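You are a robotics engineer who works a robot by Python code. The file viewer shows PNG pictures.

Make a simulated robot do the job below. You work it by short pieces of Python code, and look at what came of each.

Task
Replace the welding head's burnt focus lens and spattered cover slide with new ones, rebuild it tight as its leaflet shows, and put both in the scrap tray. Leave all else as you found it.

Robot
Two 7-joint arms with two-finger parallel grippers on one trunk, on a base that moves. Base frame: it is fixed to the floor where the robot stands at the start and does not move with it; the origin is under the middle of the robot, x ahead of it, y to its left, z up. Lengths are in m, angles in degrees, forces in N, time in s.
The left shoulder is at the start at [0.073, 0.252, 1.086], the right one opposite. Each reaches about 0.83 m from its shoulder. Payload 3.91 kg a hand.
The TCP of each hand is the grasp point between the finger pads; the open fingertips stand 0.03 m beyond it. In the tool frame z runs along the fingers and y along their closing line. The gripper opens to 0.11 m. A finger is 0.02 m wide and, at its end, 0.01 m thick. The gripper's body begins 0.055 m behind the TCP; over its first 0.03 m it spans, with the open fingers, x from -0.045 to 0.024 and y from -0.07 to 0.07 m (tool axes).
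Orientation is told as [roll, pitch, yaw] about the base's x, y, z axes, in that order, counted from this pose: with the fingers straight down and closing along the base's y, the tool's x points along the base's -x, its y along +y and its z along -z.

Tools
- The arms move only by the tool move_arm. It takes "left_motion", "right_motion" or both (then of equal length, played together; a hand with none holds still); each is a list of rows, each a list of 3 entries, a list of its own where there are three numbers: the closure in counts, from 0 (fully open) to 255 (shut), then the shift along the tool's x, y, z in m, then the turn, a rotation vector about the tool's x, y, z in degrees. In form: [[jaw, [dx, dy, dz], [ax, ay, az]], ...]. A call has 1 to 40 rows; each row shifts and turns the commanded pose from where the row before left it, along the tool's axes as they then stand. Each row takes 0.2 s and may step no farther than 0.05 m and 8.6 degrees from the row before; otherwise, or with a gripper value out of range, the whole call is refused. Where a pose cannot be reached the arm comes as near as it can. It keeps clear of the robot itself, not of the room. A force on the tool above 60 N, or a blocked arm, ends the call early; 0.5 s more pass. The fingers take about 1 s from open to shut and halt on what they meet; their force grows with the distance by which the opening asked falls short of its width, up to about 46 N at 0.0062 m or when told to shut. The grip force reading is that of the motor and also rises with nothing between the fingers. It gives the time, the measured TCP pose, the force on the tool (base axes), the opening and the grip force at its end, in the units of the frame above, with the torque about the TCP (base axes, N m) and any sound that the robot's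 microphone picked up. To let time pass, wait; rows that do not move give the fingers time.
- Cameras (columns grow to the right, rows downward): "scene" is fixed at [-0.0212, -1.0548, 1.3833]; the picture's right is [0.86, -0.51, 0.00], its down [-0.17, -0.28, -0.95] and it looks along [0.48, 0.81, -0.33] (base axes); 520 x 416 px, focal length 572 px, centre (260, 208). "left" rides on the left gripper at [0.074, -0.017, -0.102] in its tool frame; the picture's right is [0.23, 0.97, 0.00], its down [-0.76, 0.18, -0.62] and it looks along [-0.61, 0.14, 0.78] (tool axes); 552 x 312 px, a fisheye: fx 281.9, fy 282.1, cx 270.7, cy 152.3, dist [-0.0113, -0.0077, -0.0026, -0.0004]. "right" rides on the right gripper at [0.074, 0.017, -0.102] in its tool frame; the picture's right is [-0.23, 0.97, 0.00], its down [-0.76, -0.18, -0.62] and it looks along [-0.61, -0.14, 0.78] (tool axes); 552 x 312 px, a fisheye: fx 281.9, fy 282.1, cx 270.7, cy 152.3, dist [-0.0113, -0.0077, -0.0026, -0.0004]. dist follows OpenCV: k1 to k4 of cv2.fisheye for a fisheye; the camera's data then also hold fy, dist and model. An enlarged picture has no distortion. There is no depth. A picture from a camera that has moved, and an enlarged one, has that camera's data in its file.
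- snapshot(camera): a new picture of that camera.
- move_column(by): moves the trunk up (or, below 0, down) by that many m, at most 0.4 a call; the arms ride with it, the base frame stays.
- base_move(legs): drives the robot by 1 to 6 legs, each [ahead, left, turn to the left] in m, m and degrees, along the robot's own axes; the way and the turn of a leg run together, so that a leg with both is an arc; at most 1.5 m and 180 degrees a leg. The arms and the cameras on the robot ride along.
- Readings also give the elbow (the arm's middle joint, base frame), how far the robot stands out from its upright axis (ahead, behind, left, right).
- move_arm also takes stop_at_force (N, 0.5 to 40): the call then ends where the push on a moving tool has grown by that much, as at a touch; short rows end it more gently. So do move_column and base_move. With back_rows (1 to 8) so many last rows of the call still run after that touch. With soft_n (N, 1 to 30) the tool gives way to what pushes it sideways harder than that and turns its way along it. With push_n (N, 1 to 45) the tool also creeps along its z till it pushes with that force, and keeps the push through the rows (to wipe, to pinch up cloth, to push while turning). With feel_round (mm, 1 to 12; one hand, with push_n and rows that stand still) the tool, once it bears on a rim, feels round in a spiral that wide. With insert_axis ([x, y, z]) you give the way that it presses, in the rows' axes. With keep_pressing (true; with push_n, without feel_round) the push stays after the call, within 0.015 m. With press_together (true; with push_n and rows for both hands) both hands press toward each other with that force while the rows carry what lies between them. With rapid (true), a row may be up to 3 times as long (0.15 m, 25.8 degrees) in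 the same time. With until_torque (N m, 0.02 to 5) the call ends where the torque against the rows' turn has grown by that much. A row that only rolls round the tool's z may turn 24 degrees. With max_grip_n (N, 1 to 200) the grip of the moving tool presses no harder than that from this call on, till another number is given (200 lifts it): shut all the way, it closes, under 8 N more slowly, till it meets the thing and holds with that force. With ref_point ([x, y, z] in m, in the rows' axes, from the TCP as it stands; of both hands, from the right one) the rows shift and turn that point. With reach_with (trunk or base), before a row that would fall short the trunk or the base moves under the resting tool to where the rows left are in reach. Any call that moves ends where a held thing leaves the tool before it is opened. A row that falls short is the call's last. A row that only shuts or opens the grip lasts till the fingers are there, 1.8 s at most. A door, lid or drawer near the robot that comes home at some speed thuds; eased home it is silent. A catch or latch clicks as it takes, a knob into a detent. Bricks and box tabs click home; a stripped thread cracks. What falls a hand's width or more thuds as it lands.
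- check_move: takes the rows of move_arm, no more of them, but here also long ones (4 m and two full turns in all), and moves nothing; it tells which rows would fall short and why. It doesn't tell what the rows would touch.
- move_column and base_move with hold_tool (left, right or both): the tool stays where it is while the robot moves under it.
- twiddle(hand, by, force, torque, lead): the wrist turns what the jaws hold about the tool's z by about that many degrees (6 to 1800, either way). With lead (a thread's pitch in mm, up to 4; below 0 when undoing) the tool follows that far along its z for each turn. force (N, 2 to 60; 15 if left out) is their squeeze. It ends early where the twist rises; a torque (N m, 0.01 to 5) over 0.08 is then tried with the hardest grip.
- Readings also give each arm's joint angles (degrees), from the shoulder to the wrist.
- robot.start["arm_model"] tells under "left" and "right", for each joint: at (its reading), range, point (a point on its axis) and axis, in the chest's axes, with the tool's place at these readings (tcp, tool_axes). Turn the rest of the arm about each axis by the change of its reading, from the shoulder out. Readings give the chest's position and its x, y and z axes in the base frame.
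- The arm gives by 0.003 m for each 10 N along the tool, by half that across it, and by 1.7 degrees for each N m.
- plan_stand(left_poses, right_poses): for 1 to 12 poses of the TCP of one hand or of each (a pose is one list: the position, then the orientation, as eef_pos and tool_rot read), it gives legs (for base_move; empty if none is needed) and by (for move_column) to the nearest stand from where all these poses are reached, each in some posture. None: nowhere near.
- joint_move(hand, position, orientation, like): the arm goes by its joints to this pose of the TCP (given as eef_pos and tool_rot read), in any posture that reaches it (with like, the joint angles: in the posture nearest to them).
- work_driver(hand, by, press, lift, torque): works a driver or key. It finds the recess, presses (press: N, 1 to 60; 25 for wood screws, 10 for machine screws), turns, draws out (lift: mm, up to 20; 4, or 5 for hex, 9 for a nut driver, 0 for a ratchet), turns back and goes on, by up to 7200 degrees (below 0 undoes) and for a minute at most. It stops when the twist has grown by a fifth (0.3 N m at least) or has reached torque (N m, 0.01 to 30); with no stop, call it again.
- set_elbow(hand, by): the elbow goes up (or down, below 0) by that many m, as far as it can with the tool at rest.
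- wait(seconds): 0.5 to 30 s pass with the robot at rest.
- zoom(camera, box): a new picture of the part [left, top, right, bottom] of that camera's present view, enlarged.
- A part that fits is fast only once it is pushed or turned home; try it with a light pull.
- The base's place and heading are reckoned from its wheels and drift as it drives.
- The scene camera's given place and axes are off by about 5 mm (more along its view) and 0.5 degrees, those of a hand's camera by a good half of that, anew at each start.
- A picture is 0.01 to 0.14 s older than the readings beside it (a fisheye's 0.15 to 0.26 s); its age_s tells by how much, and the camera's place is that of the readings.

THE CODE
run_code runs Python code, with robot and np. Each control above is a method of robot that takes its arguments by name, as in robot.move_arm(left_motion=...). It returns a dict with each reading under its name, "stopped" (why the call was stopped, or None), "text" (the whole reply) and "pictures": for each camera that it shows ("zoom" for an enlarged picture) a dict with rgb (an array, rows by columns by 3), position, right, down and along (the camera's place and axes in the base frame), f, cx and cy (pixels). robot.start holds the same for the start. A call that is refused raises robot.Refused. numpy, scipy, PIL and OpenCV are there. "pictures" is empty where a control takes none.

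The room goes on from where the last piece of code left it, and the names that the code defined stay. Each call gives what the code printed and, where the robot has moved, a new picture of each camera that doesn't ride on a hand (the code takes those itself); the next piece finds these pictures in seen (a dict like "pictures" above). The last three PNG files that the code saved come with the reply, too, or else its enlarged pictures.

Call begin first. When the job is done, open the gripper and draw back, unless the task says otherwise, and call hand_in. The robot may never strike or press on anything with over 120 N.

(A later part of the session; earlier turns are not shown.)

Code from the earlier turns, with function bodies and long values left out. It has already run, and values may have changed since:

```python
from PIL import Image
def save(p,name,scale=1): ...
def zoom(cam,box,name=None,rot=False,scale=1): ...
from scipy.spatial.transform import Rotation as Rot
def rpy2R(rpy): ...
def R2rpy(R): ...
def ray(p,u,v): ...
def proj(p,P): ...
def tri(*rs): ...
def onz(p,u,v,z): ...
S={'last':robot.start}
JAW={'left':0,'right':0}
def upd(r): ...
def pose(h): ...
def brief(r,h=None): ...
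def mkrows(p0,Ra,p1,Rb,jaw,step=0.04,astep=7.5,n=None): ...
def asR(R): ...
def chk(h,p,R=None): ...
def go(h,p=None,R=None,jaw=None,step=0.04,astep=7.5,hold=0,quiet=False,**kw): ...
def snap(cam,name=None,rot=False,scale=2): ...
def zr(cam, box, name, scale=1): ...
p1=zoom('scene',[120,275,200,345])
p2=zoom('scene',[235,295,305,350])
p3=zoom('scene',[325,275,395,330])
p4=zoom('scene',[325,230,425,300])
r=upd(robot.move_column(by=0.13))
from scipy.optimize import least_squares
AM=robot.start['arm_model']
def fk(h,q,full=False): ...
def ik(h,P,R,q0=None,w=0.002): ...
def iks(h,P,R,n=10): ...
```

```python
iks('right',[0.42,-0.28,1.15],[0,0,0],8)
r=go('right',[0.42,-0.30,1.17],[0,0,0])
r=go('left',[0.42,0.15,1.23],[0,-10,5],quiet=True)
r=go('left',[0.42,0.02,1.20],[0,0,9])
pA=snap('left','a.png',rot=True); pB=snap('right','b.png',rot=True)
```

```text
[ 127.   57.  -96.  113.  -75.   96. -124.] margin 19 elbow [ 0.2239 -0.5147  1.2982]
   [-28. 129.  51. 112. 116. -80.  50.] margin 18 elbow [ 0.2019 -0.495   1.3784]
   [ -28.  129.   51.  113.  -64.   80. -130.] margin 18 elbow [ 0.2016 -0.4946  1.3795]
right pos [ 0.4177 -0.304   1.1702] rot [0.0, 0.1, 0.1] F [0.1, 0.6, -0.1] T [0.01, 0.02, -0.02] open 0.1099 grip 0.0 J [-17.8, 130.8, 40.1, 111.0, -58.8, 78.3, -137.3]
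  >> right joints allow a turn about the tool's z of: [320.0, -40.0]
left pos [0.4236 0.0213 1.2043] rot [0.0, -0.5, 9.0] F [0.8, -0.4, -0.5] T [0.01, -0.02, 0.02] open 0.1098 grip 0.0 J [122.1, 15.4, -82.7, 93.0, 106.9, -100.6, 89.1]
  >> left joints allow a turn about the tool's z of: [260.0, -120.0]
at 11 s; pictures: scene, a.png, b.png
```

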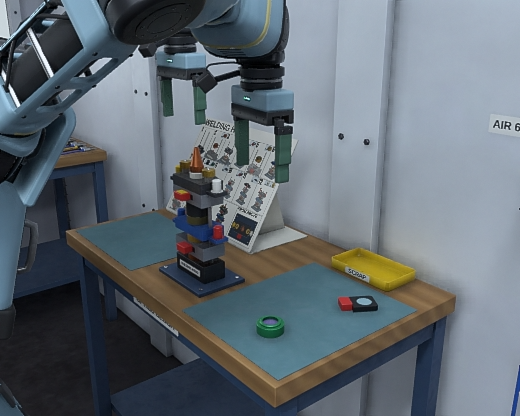

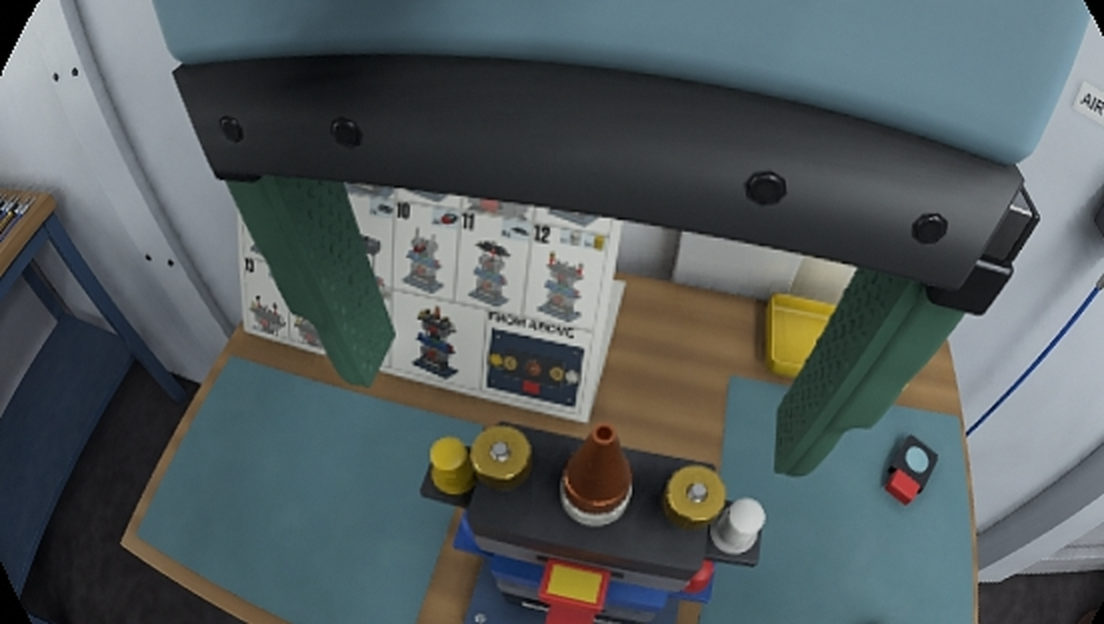

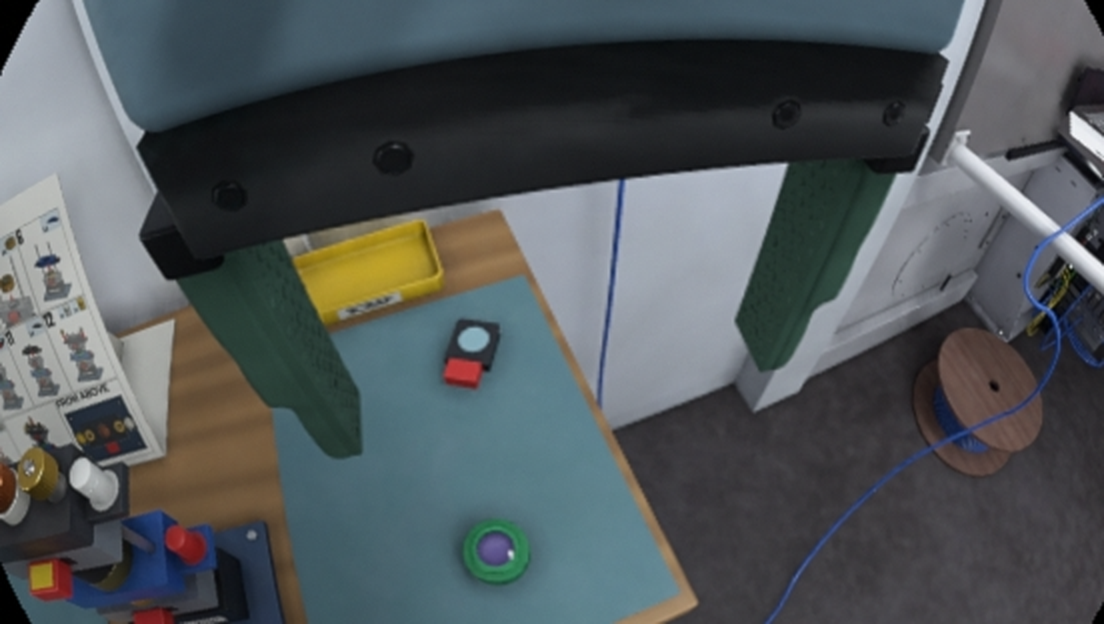

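```python
r=upd(robot.wait(seconds=0.5)); brief(r)
r=go('left',[0.42,0.02,1.20],[0,0,9])
r=upd(robot.wait(seconds=0.5)); brief(r,'left')
r=go('left',[0.40,0.02,1.20],[0,0,9],hold=2)
r=upd(robot.wait(seconds=0.5)); brief(r,'left')
print(r['text'])
```

```text
left pos [0.4235 0.0213 1.2043] rot [0.0, -0.5, 8.9] F [-0.2, 0.5, 0.2] T [0.0, 0.0, -0.02] open 0.1098 grip 0.1 J [122.1, 15.4, -82.7, 93.0, 106.9, -100.6, 89.1]
right pos [ 0.4161 -0.3033  1.1711] rot [0.0, 0.0, 0.1] F [-0.4, -0.2, -0.1] T [-0.01, 0.0, -0.03] open 0.1099 grip 0.2 J [-18.3, 131.0, 40.0, 111.0, -58.8, 78.0, -137.2]
left pos [0.4183 0.0174 1.1983] rot [-0.1, 0.2, 8.9] F [0.6, 0.2, 0.2] T [0.0, 0.0, 0.0] open 0.1098 grip 0.0 J [121.5, 15.2, -82.7, 93.6, 107.1, -100.2, 89.9]
  >> left joints allow a turn about the tool's z of: [260.0, -110.0]
left pos [0.4184 0.0177 1.1988] rot [-0.1, 0.2, 8.9] F [0.1, -1.0, 0.1] T [0.01, -0.01, 0.03] open 0.1098 grip 0.0 J [121.5, 15.2, -82.7, 93.5, 107.1, -100.3, 89.9]
left pos [0.4009 0.0201 1.1989] rot [-0.2, 0.1, 9.5] F [0.6, -1.0, 0.5] T [0.02, 0.05, 0.02] open 0.1098 grip 0.1 J [121.7, 16.4, -82.0, 98.0, 108.1, -99.9, 93.8]
  >> left joints allow a turn about the tool's z of: [270.0, -110.0]
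left pos [0.4007 0.0202 1.199 ] rot [-0.2, 0.2, 9.4] F [-1.5, -0.1, -0.7] T [-0.01, 0.0, 0.01] open 0.1098 grip 0.0 J [121.7, 16.4, -82.0, 98.0, 108.1, -99.9, 93.8]
time: 14.2
left_eef_pos: [0.4007, 0.0202, 1.199]
left_tool_rot: [-0.2, 0.2, 9.4]
left_force: [-1.5, -0.1, -0.7]
left_mean force: [-0.12, 0.04, -0.53]
left_ft_torque: [-0.01, 0.0, 0.01]
left_opening: 0.1098
left_grip_force: 0.0
left_joint angles: [121.7, 16.4, -82.0, 98.0, 108.1, -99.9, 93.8]
left_elbow: [0.3418, 0.3186, 1.3242]
right_eef_pos: [0.4162, -0.3033, 1.1711]
right_tool_rot: [0.0, 0.0, 0.1]
right_force: [-0.1, 0.1, 0.6]
right_mean force: [0.36, -0.15, 0.07]
right_ft_torque: [0.02, 0.0, -0.01]
right_opening: 0.1099
right_grip_force: 0.0
right_joint angles: [-18.3, 131.0, 40.0, 111.0, -58.8, 78.0, -137.2]
right_elbow: [0.1791, -0.4943, 1.4096]
trunk travel left (down, up): [-0.48, 0.034]
robot x, y, heading: [-0.0016, 0.0006, 0.0]
stands out: [0.469, 0.28, 0.378, 0.572]
chest position: [0.0108, -0.0005, 1.2324]
chest axes: [[0.9662, 0.0, -0.2577], [0.0, 1.0, 0.0], [0.2577, 0.0, 0.9662]]
at 14 s; pictures: scene
```

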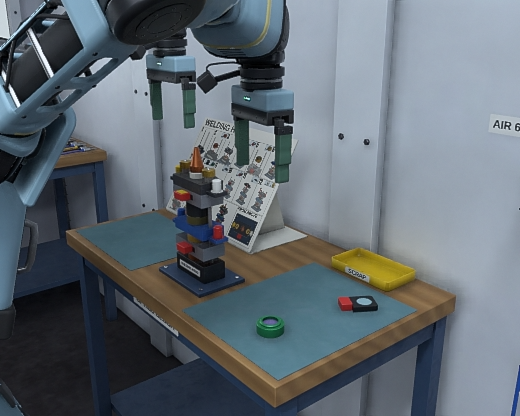

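```python
CMD={h:pose(h) for h in ['left','right']}
def sync(h=None):
    for k in ([h] if h else ['left','right']): CMD[k]=pose(k)
def run(h,rows,quiet=False,**kw):
    while rows:
        part=rows[:40];rows=rows[40:]
        r=upd(robot.move_arm(**{h+'_motion':part},**kw))
        p,R=CMD[h]
        for j,d,a in part: p=p+R@np.array(d);R=R@Rot.from_rotvec(a,degrees=True).as_matrix()
        CMD[h]=(p,R);JAW[h]=part[-1][0]
        if r.get('stopped') or 'push_n' in kw or 'soft_n' in kw or 'ref_point' in kw: sync(h)
        if r.get('stopped'): break
        if np.linalg.norm(CMD[h][0]-pose(h)[0])>0.008: print('!! far from command',CMD[h][0]-pose(h)[0]); sync(h); break
    if not quiet or r.get('stopped'): brief(r,h)
    return r
def go(h,p=None,R=None,jaw=None,step=0.04,astep=7.5,hold=0,quiet=False,n=None,**kw):
    p0,Ra=CMD[h]; Rb=Ra if R is None else asR(R); p=p0 if p is None else np.array(p,float)
    j=JAW[h] if jaw is None else jaw
    return run(h,mkrows(p0,Ra,p,Rb,j,step,astep,n)+[[int(j),[0,0,0],[0,0,0]]]*hold,quiet,**kw)
def by(h,d,**kw): return go(h,CMD[h][0]+np.array(d,float),**kw)
def fine(h,p,R,tol=0.0004,atol=0.25,it=4,quiet=False):
    R=asR(R);p=np.array(p,float)
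    for i in range(it):
        m,Rm=pose(h);e=p-m;ea=Rot.from_matrix(R@Rm.T).as_rotvec(degrees=True)
        if np.linalg.norm(e)<tol and np.linalg.norm(ea)<atol: break
        go(h,CMD[h][0]+0.8*e,Rot.from_rotvec(0.8*ea,degrees=True).as_matrix()@CMD[h][1],hold=1,quiet=True)
    m,Rm=pose(h)
    if not quiet: print('fine',i,'err mm',(m-p)*1000,'rot',R2rpy(Rm),'cmd-meas',(CMD[h][0]-m)*1000)
def campose(h):
    # nominal camera in base frame from last readings
    p,R=pose(h);s=1 if h=='left' else -1
    return p,R
def zat(cam,P,size=50,base=None):
    base=base or snap(cam); u,v=proj(base,P)
    W,H=(520,416) if cam=='scene' else (552,312)
    sx,sy=(size*1.25,size) if cam=='scene' else (size,size)
    u=np.clip(u,sx/2,W-sx/2);v=np.clip(v,sy/2,H-sy/2)
    z=zoom(cam,[u-sx/2,v-sy/2,u+sx/2,v+sy/2])
    z['cam']=cam
    if cam!='scene': z['tool']=pose(cam)
    return z
V={}
def view(name,cam,P,size):
    upd(robot.wait(seconds=0.5)); z=zat(cam,P,size); V[name]=z; return z
def show(z,name,scale=2,rot=False):
    im=Image.fromarray(z['rgb'])
    if rot: im=im.rotate(180)
    im.resize((int(im.width*scale),int(im.height*scale)),Image.BICUBIC).save(name)
H0=np.array([0.45,0.015,1.07])
z=view('L1','left',H0,190); show(z,'a.png'); print({k:v for k,v in z.items() if k!='rgb'})
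go('left',[0.45,0.05,1.19],[0,0,-75]); show(view('L2','left',H0-[0,0,0.02],190),'b.png')
go('left',[0.44,0.02,1.21],[0,0,9],quiet=True)
go('left',[0.45,-0.02,1.19],[0,0,90]); show(view('L3','left',H0-[0,0,0.02],190),'c.png')
```

```text
{'position': array([ 0.3285, -0.0078,  1.3008]), 'right': array([-0.3835,  0.9235, -0.0005]), 'down': array([0.7238, 0.3009, 0.621 ]), 'along': array([ 0.5736,  0.2378, -0.7838]), 'f': 695.8, 'cx': 363.3, 'cy': 438.1, 'age_s': 0.193, 'cam': 'left', 'tool': (array([0.4006, 0.0202, 1.199 ]), array([[-0.9866, -0.1633, -0.0029],
       [-0.1633,  0.9866, -0.004 ],
       [ 0.0035, -0.0035, -1.    ]]))}
left pos [0.4486 0.0483 1.1926] rot [-0.1, 0.2, -75.3] F [-0.6, 0.5, -0.5] T [-0.01, 0.01, 0.04] open 0.1098 grip 0.1 J [120.5, 18.6, -82.9, 91.3, 105.0, -101.5, -0.3]
  >> left joints allow a turn about the tool's z of: [170.0, -200.0]
left pos [ 0.4465 -0.0204  1.1911] rot [-0.1, -0.4, 90.1] F [0.3, 0.2, 0.2] T [0.0, 0.0, -0.02] open 0.1098 grip 0.0 J [134.4, 7.0, -100.8, 82.6, 119.0, -87.9, 162.4]
  >> left joints allow a turn about the tool's z of: [340.0, -30.0]
at 24 s; pictures: scene, a.png, b.png, c.png
```

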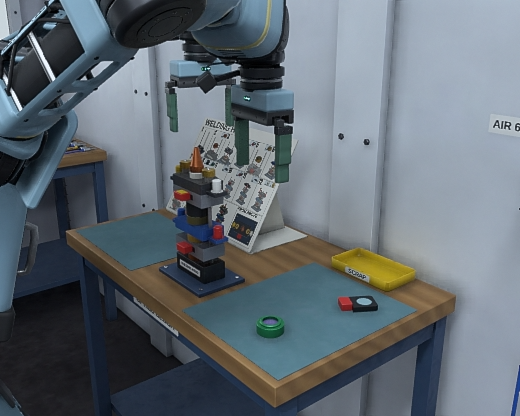

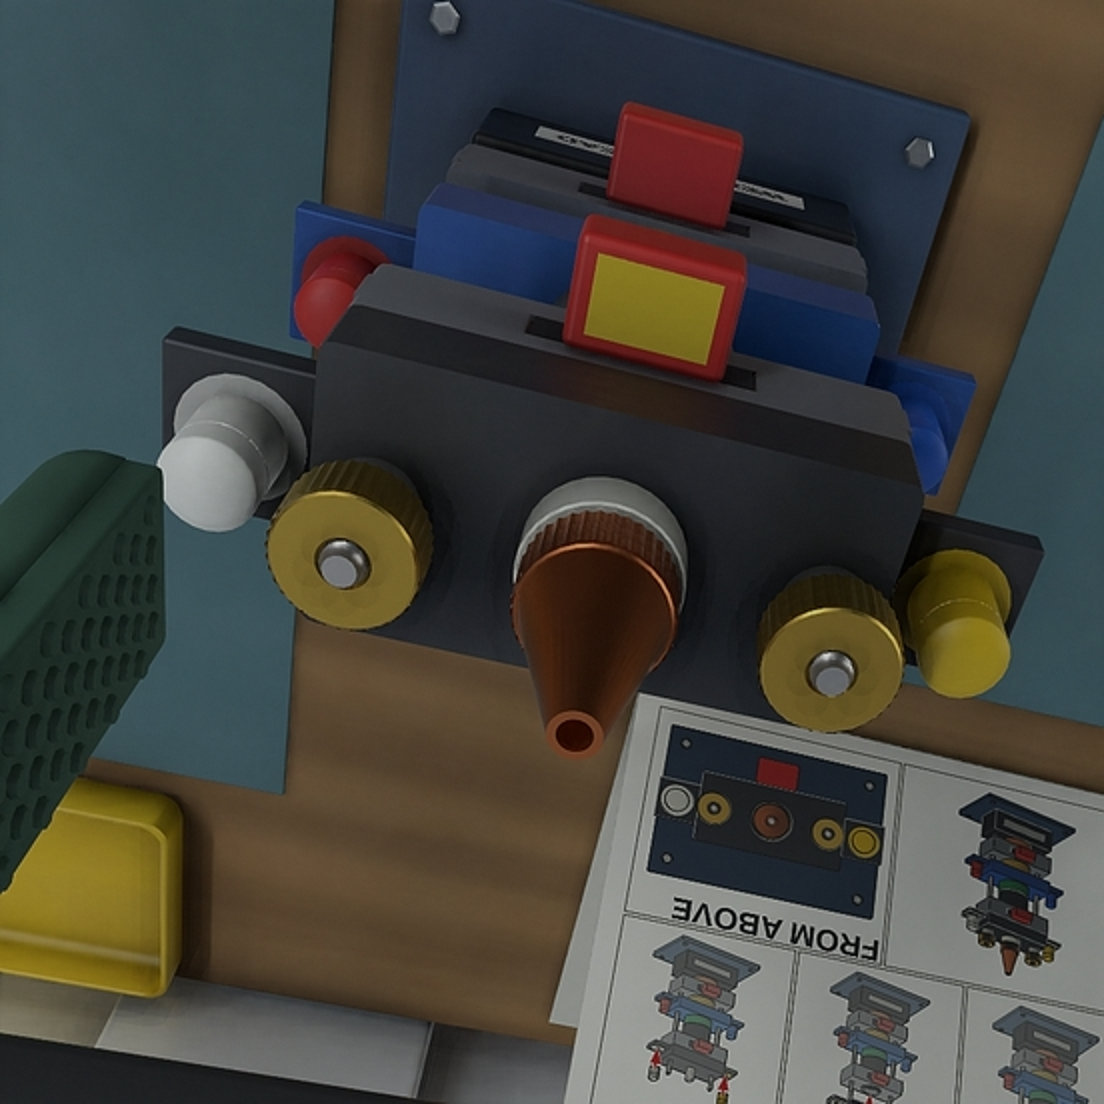

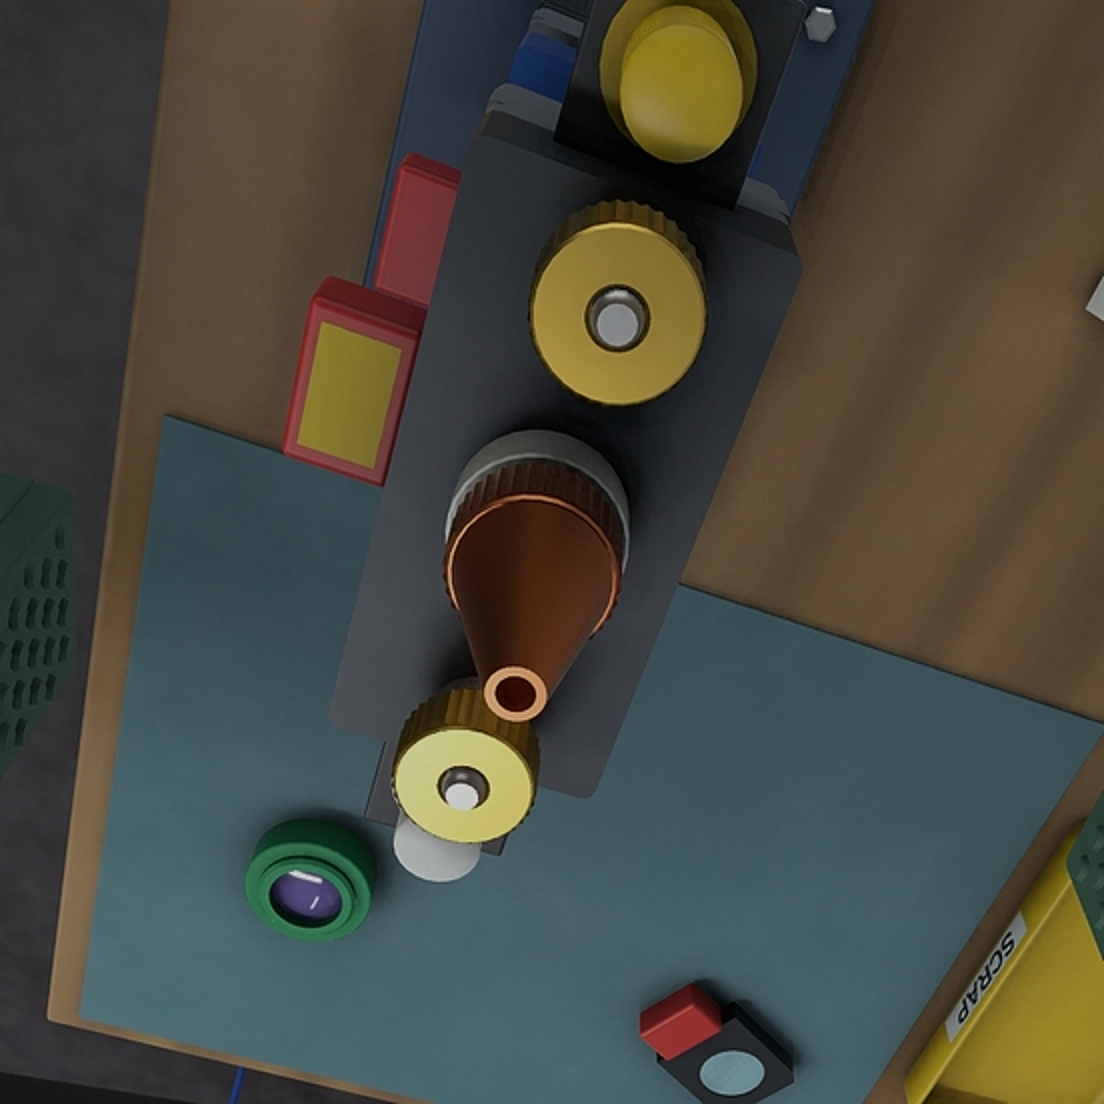

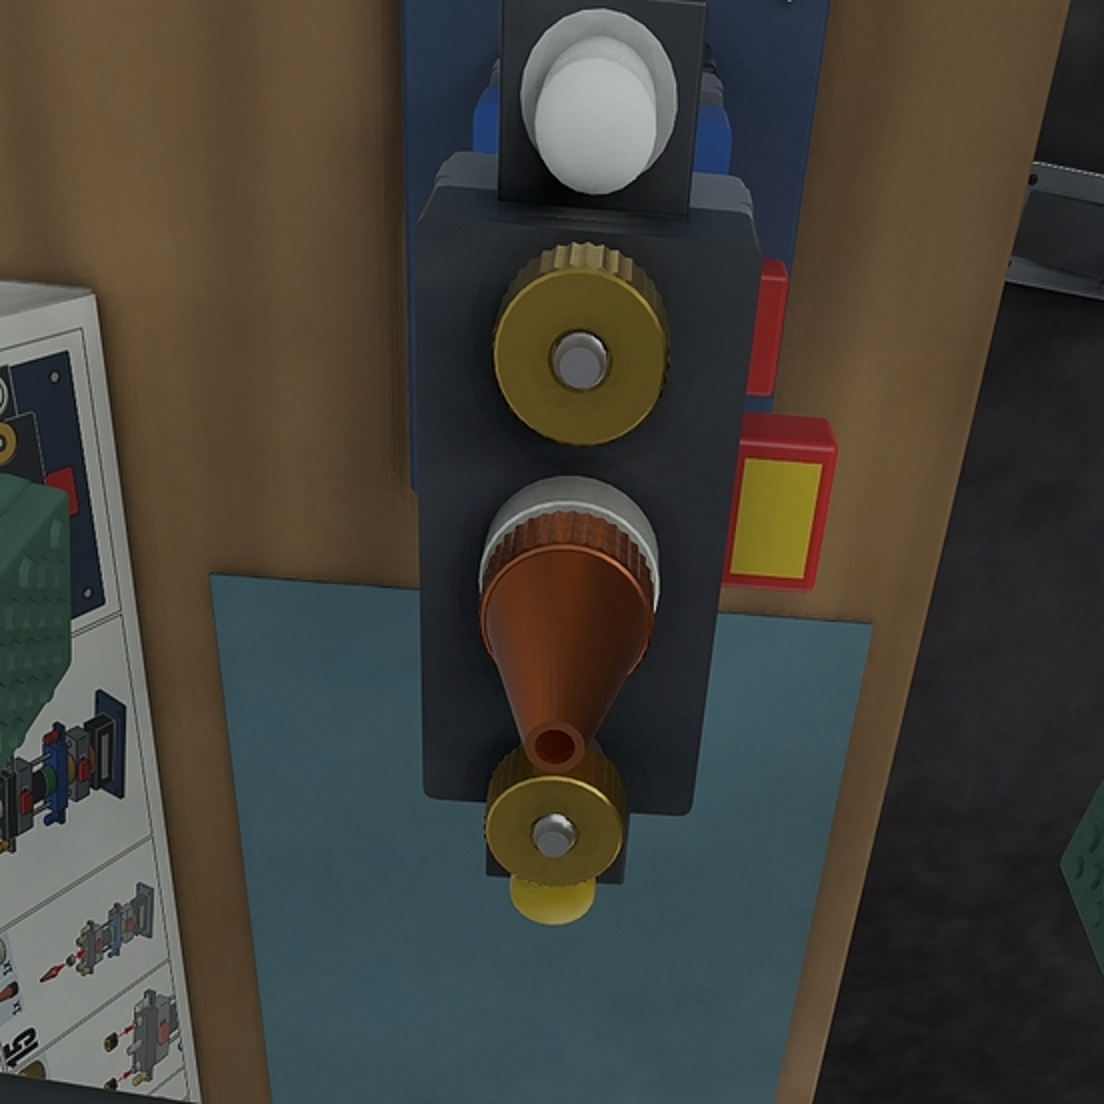

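```python
OBS={}
def ob(v,**pts):
    for k,(U,W) in pts.items(): OBS[(v,k)]=np.array([U/2-0.25,W/2-0.25])
ob('L1',rodR=(340,570),rodL=(831,679),noz=(574,735),scrFR=(444,18),scrFL=(920,152),tagFR=(597,254),tagFL=(726,286),tagBL=(707,366),tagBR=(583,334),matR_BL=(285,793))
ob('L2',rodL=(616,326),rodR=(461,796),noz=(515,693),tagFL=(321,321),tagBL=(402,347),tagBR=(374,469),tagFR=(297,444),scrBL=(821,23),matR_FL=(164,415),matR_FR=(80,1012),glass=(731,1072))
ob('L3',rodR=(579,368),rodL=(552,840),noz=(553,746),tagBR=(742,459),tagFR=(821,464),tagFL=(804,579),tagBL=(729,574),matL_BR=(210,573),matL_FR=(873,623))
go('left',[0.42,0.06,1.22],[0,0,0],quiet=True)
go('left',[0.40,0.17,1.20],[0,0,-45],quiet=True)
go('left',[0.39,0.17,1.06],[0,-20,-60]); show(view('L4','left',[0.45,0.015,1.0],240),'a.png')
chk('left',[0.33,0.09,1.06],[0,-25,-20])
go('left',[0.33,0.09,1.06],[0,-25,-20]); show(view('L5','left',[0.45,0.015,1.0],240),'b.png')
snap('left','c.png',rot=True)
```

```text
left pos [0.3877 0.1697 1.063 ] rot [0.2, -19.9, -60.3] F [0.4, -0.2, 0.3] T [-0.01, -0.05, -0.01] open 0.1098 grip 0.1 J [102.6, 56.2, -84.6, 129.8, 86.4, -74.2, 13.8]
  >> left joints allow a turn about the tool's z of: [180.0, -150.0]
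every row is in reach
left pos [0.3272 0.0893 1.0614] rot [0.4, -25.2, -20.4] F [0.2, 0.0, -0.3] T [-0.01, 0.02, 0.01] open 0.1098 grip 0.0 J [104.7, 34.6, -87.9, 143.2, 66.0, -90.9, 87.8]
  >> left joints allow a turn about the tool's z of: [300.0, -90.0]
at 33 s; pictures: scene, a.png, b.png, c.png
```

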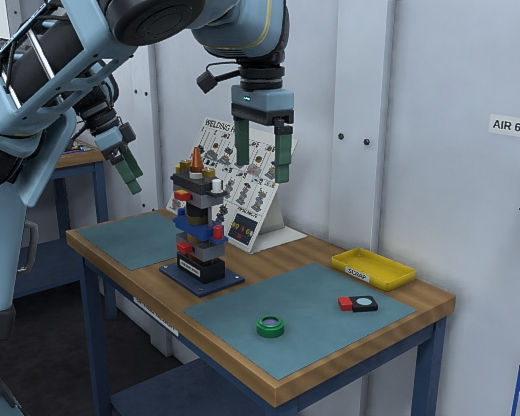

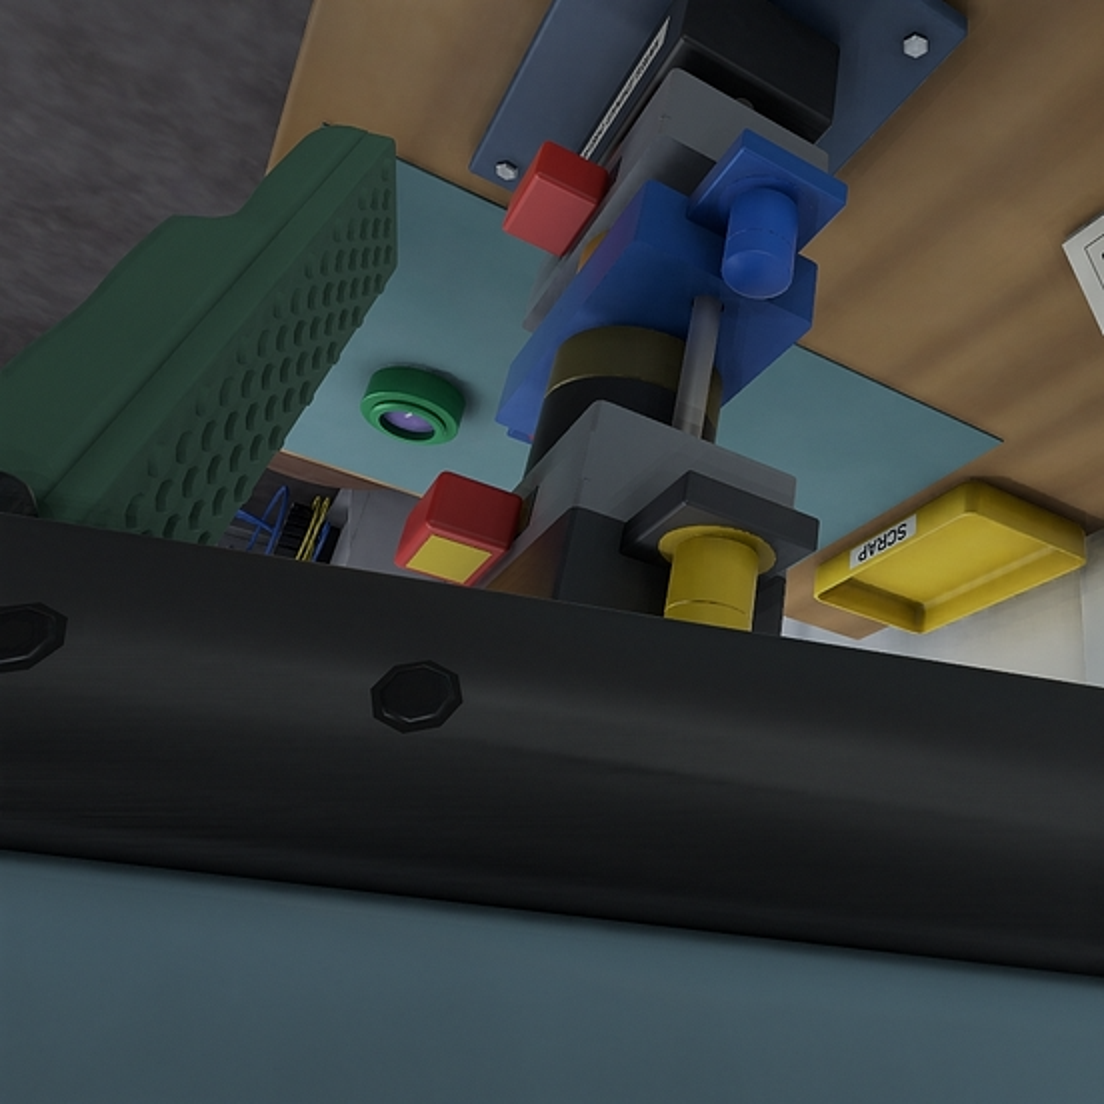

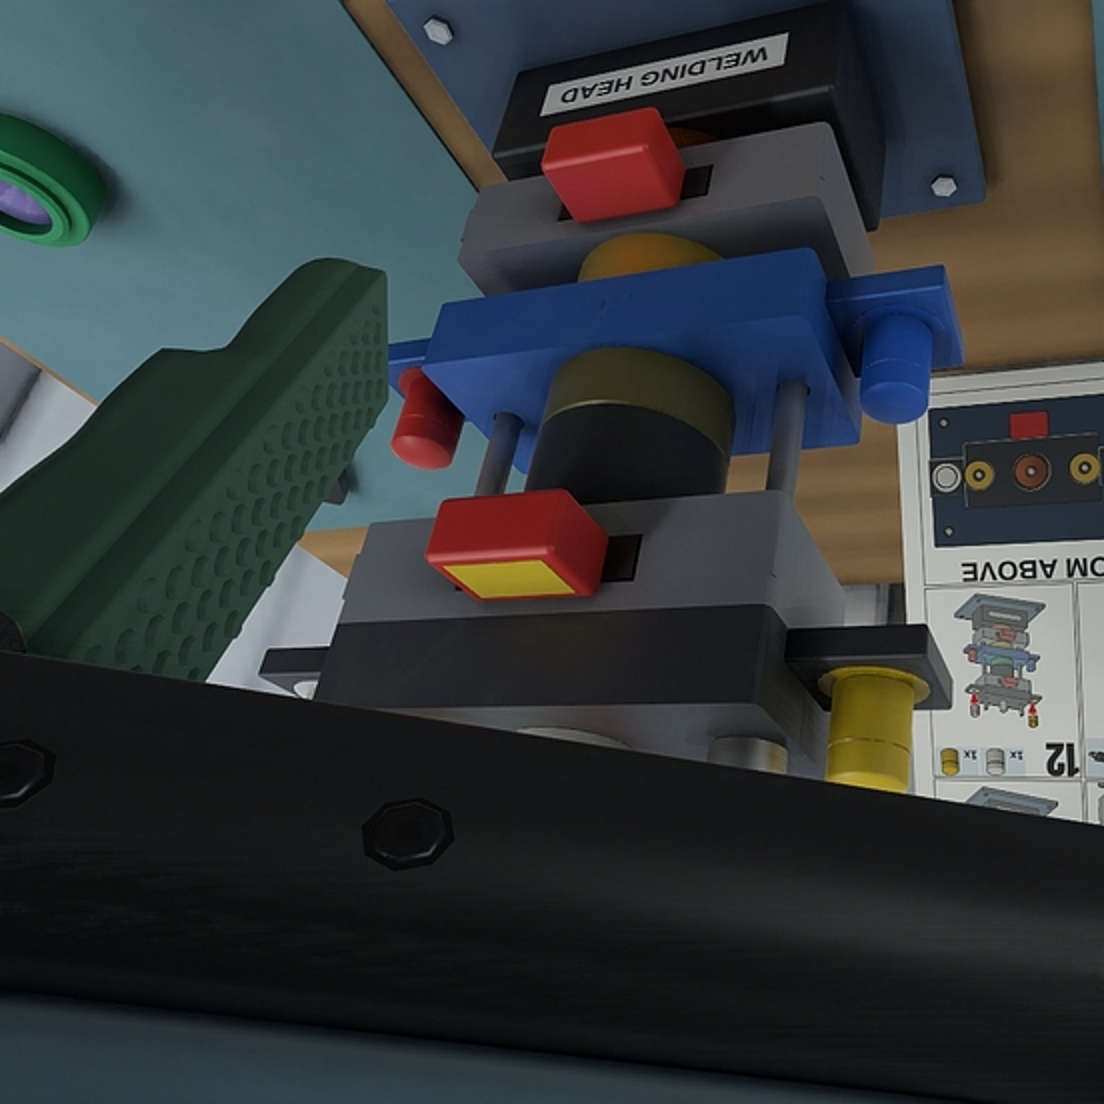

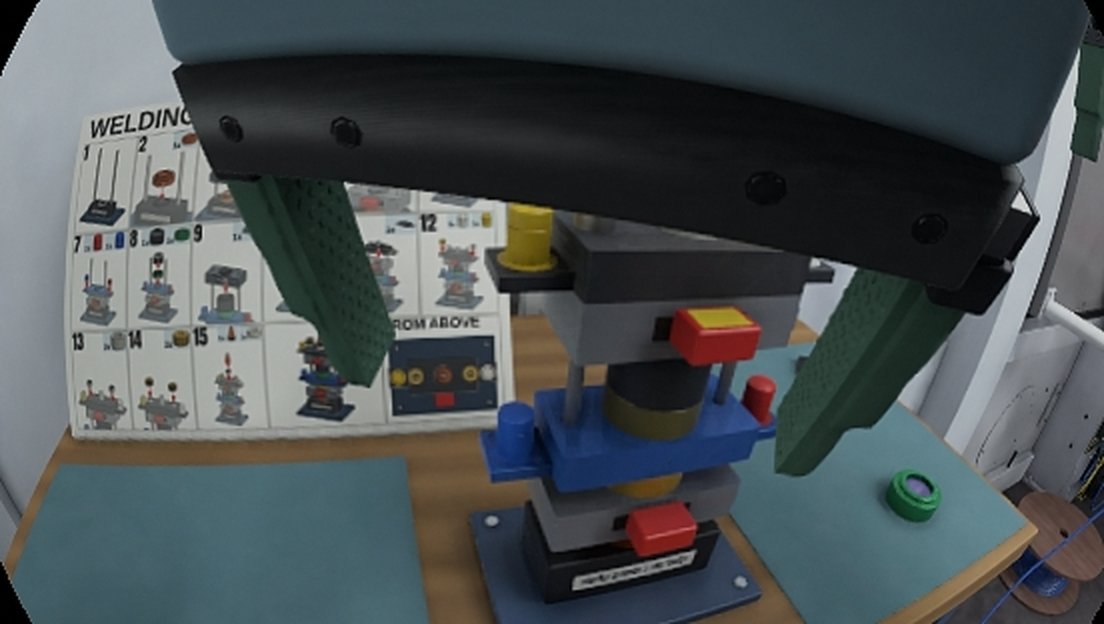

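```python
ob('L4',scrBL=(916,46),scrFR=(507,171),matR_BL=(1003,440),tagFL=(432,535),tagBL=(491,554),tagFR=(405,567),tagBR=(461,584))
ob('L5',scrFR=(438,31),scrBL=(944,187),tagFL=(545,560),tagFR=(442,565),tagBL=(577,594),tagBR=(482,598))
go('left',[0.36,0.28,1.15],[0,0,-20])
r=upd(robot.joint_move(hand='right',position=[0.42,-0.22,1.22],orientation=[0,0,9],like=[127,45,-96,105,105,-96,56])); sync('right'); brief(r,'right')
```

```text
left pos [0.356  0.278  1.1564] rot [0.0, 0.3, -20.4] F [-0.1, -0.5, -0.3] T [-0.03, 0.01, 0.02] open 0.1098 grip 0.0 J [113.2, 62.5, -77.0, 125.0, 105.5, -104.5, 44.7]
  >> left joints allow a turn about the tool's z of: [220.0, -130.0]
right pos [ 0.4196 -0.2203  1.2198] rot [-0.1, -0.2, 9.2] F [0.8, -0.3, -0.1] T [-0.02, -0.01, 0.02] open 0.1099 grip 0.0 J [130.4, 46.3, -90.4, 106.6, 112.1, -101.9, 53.5]
at 42 s; pictures: scene
```

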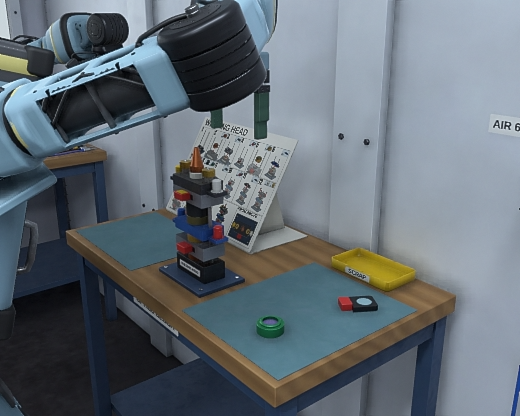

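```python
sync()
go('right',[0.40,0.0,1.20],[0,0,9]); show(view('R1','right',H0-[0,0,0.02],190),'a.png')
go('right',[0.45,-0.03,1.19],[0,0,95]); show(view('R2','right',H0-[0,0,0.02],190),'b.png')
go('right',[0.44,0.02,1.21],[0,0,9],quiet=True)
go('right',[0.45,0.05,1.19],[0,0,-70]); show(view('R3','right',H0-[0,0,0.02],190),'c.png')
```

```text
right pos [ 0.3991 -0.0006  1.2017] rot [0.2, 0.1, 8.6] F [0.2, -0.3, 0.7] T [0.01, -0.01, -0.03] open 0.1099 grip 0.1 J [129.6, 13.5, -90.6, 95.2, 114.4, -92.8, 73.6]
  >> right joints allow a turn about the tool's z of: [130.0, -250.0]
right pos [ 0.4523 -0.0291  1.1896] rot [0.3, -0.1, 94.9] F [0.4, 0.4, -0.4] T [-0.01, -0.01, -0.01] open 0.1099 grip 0.1 J [120.3, 15.7, -83.6, 88.7, 104.8, -100.5, -19.6]
  >> right joints allow a turn about the tool's z of: [220.0, -150.0]
right pos [0.4513 0.0492 1.1908] rot [-0.4, 0.3, -70.1] F [0.7, 0.0, 1.0] T [0.01, -0.02, 0.01] open 0.1099 grip 0.0 J [133.2, 1.9, -100.6, 76.1, 119.7, -88.2, 141.3]
  >> right joints allow a turn about the tool's z of: [50.0, -320.0]
at 53 s; pictures: scene, a.png, b.png, c.png
```

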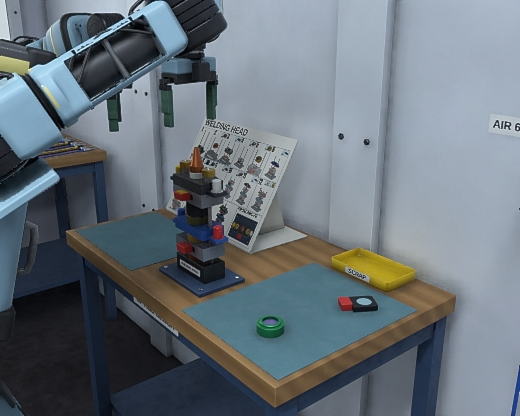

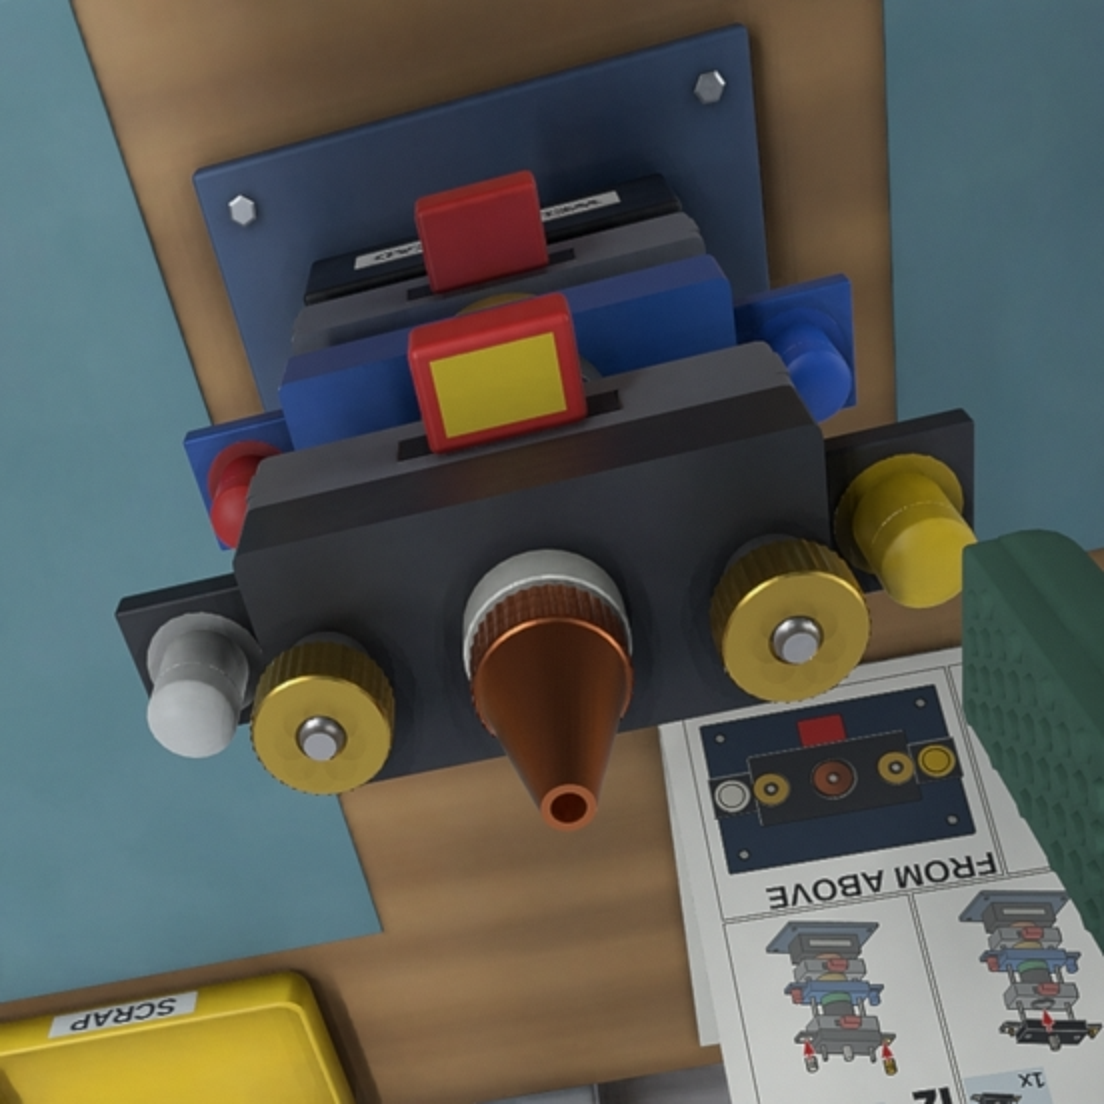

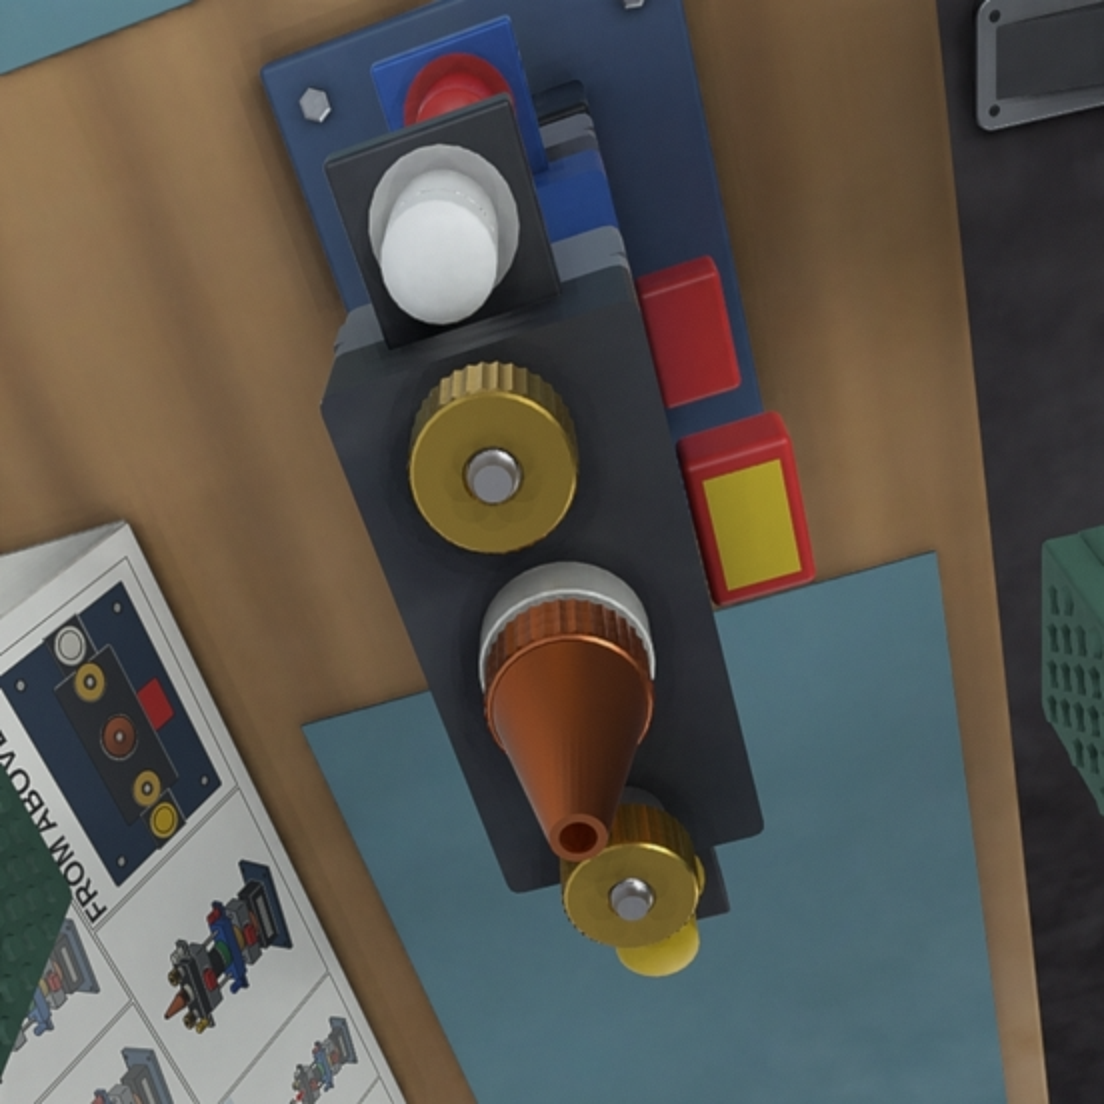

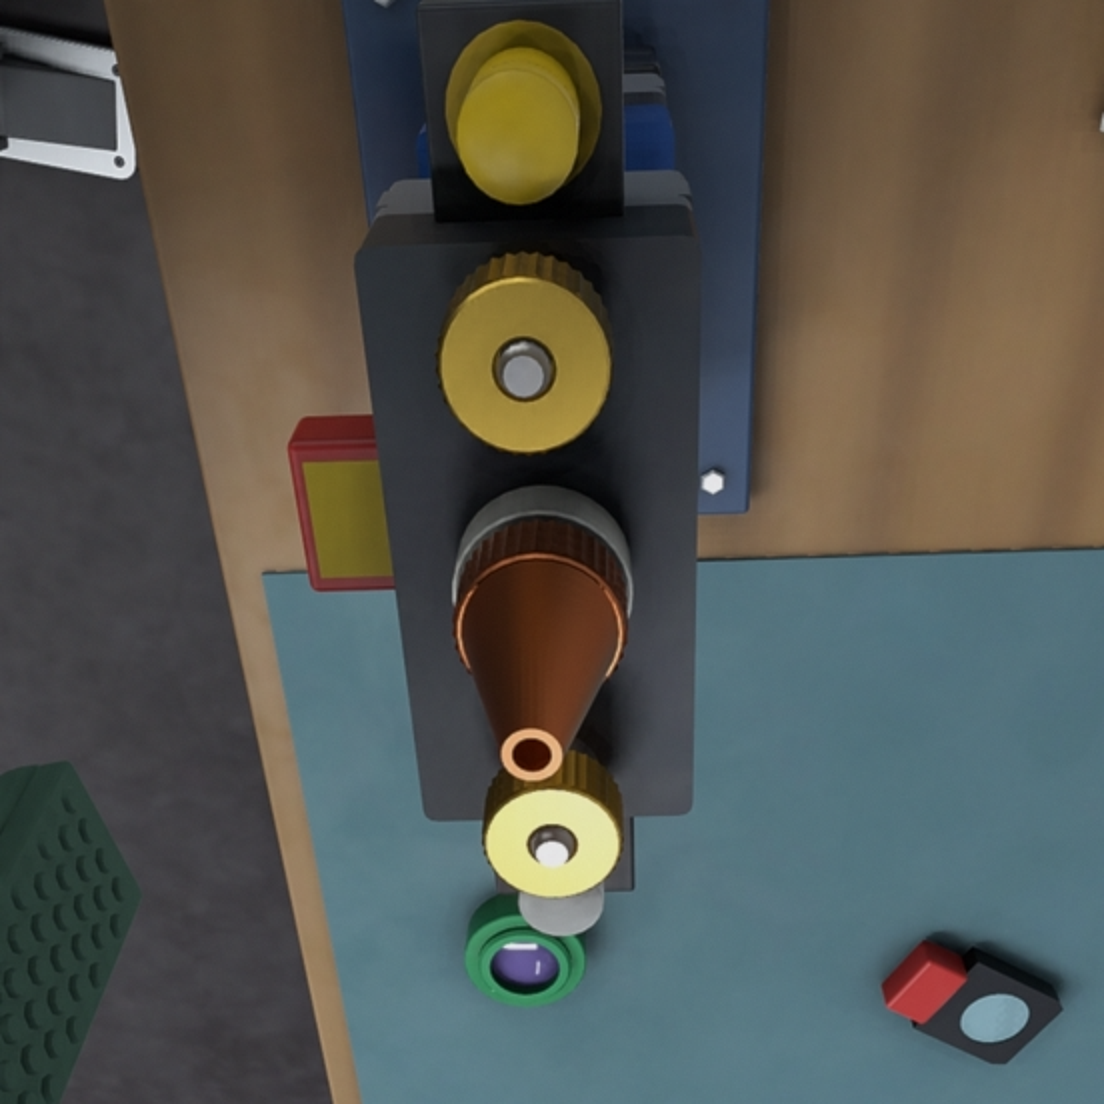

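```python
ob('R1',rodR=(319,745),rodL=(796,647),noz=(569,807),scrFR=(242,211),scrFL=(709,88),tagFR=(428,364),tagFL=(552,332),tagBL=(567,407),tagBR=(447,438),matR_BL=(383,931))
ob('R2',rodR=(492,483),rodL=(631,905),noz=(579,838),scrBR=(315,105),tagBR=(703,481),tagFR=(780,460),tagFL=(801,570),tagBL=(728,590),matL_BR=(302,725),matL_FR=(935,551))
ob('R3',rodL=(523,376),rodR=(551,853),noz=(531,754),scrBR=(712,482),tagFL=(301,461),tagFR=(322,579),matR_FL=(262,573),glass=(994,1017))
go('right',[0.44,0.0,1.22],[0,0,0],quiet=True)
go('right',[0.36,-0.22,1.22],[0,0,20])
V['S1']=zoom('scene',[155,140,245,225]);V['S1']['cam']='scene'
V['S2']=zoom('scene',[155,215,245,300]);V['S2']['cam']='scene'
ob('S1',noz=(483,72),rodL=(378,193),rodR=(604,273),tagFL=(277,499),tagBL=(339,487),tagBR=(398,514),tagFR=(337,527))
ob('S2',scrFL=(187,505),scrFR=(529,728),scrBR=(881,605))
CAL={'left':np.zeros(6),'right':np.zeros(6),'scene':np.zeros(6)}
def corr(z,c=None):
    c=CAL[z['cam']] if c is None else c
    if z['cam']=='scene': Rt=np.eye(3)
    else: Rt=z['tool'][1]
    dR=Rot.from_rotvec(Rt@c[3:]).as_matrix()
    q=dict(z);q['position']=np.array(z['position'])+Rt@c[:3]
    for k in ['right','down','along']: q[k]=dR@np.array(z[k])
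    return q
def bundle(verbose=True):
    names=sorted({k for v,k in OBS}); names=[n for n in names if sum(1 for v,k in OBS if k==n)>=2]
    P0=np.array([tri(*[ray(corr(V[v]),*OBS[(v,k)]) for v,k in OBS if k==n])[0] for n in names])
    obs=[(v,k) for v,k in OBS if k in names]
    def f(x):
        cal={'left':x[:6],'right':x[6:12],'scene':x[12:18]};P=x[18:].reshape(-1,3)
        cs={v:corr(V[v],cal[V[v]['cam']]) for v in {v for v,k in obs}}
        res=[(proj(cs[v],P[names.index(k)])-OBS[(v,k)])/0.7 for v,k in obs]
        pr=np.r_[x[:3]/0.003,x[3:6]/0.005,x[6:9]/0.003,x[9:12]/0.005,x[12:15]/0.007,x[15:18]/0.009]
        return np.r_[np.concatenate(res),pr]
    s=least_squares(f,np.r_[CAL['left'],CAL['right'],CAL['scene'],P0.ravel()],x_scale=0.001)
    x=s.x;CAL.update(left=x[:6],right=x[6:12],scene=x[12:18]);PT=dict(zip(names,x[18:].reshape(-1,3)))
    if verbose:
        for c in CAL: print(c,CAL[c][:3]*1000,np.degrees(CAL[c][3:]))
        for n in names: print(n,PT[n])
        rr=s.fun[:2*len(obs)].reshape(-1,2)*0.7;print('rms px',np.sqrt((rr**2).mean()))
        for o,e in zip(obs,rr):
            if np.linalg.norm(e)>1.5: print(o,e)
    return PT
PT=bundle()
```

```text
right pos [ 0.3591 -0.218   1.2215] rot [0.2, 0.0, 19.8] F [0.5, 0.4, 0.6] T [0.01, 0.01, 0.01] open 0.1099 grip 0.1 J [128.0, 50.8, -84.0, 118.6, 115.4, -103.3, 51.9]
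  >> right joints allow a turn about the tool's z of: [130.0, -230.0]
left [ 0.2019  4.3036 -0.7682] [0.2041 0.019  0.3655]
right [ 5.0186  2.9571 -1.6682] [0.0069 0.1162 0.9172]
scene [-7.3358  5.09    3.1485] [ 0.0015  0.0959 -0.0905]
glass [ 0.6733 -0.2858  0.8254]
matL_BR [0.5609 0.1577 0.8292]
matL_FR [0.3259 0.1163 0.8454]
matR_BL [ 0.7082 -0.0509  0.823 ]
matR_FL [ 0.3452 -0.11    0.8102]
noz [0.4462 0.0178 1.1176]
rodL [0.44   0.0612 1.0822]
rodR [ 0.4523 -0.026   1.0825]
scrBL [0.4822 0.0964 0.8343]
scrBR [ 0.5028 -0.0475  0.8346]
scrFL [0.3889 0.0828 0.8339]
scrFR [ 0.4096 -0.0602  0.8335]
tagBL [0.4124 0.0255 1.0291]
tagBR [0.4159 0.0014 1.0291]
tagFL [0.3975 0.0232 1.0292]
tagFR [ 0.4011 -0.0009  1.0292]
rms px 0.98370840417587
('L1', 'rodR') [-1.9178  1.4967]
('L1', 'rodL') [-1.019   1.7003]
('L1', 'noz') [-0.9562  1.6885]
('L2', 'glass') [-0.0749  1.8072]
('L3', 'tagBR') [ 1.5585 -0.817 ]
('L4', 'tagBL') [ 0.655  -1.6497]
('L4', 'tagBR') [ 1.0062 -1.6223]
('L5', 'tagFL') [-1.5515  0.7037]
('L5', 'tagFR') [0.4562 1.5624]
('R1', 'rodR') [0.2187 1.7874]
('R1', 'rodL') [-0.5982  1.5218]
('R1', 'noz') [-0.9266  1.493 ]
('R1', 'tagFL') [-0.0597  1.7643]
('R1', 'tagBL') [-0.2902  2.5132]
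('R2', 'rodR') [1.9184 0.7885]
('R2', 'rodL') [ 2.3188 -0.3179]
('R2', 'tagFL') [ 1.7032 -0.0343]
('R2', 'tagBL') [1.9897 0.5188]
('R3', 'rodL') [-2.0487 -1.4348]
('R3', 'rodR') [-1.1823 -2.5905]
('R3', 'noz') [-1.4352 -2.8934]
('R3', 'scrBR') [-1.1784 -1.1826]
('R3', 'tagFL') [-1.5405 -1.4295]
('R3', 'tagFR') [-2.0482 -2.2848]
('R3', 'glass') [-0.3838 -1.6894]
at 57 s; pictures: scene, 092_zoom.png, 093_zoom.png
```

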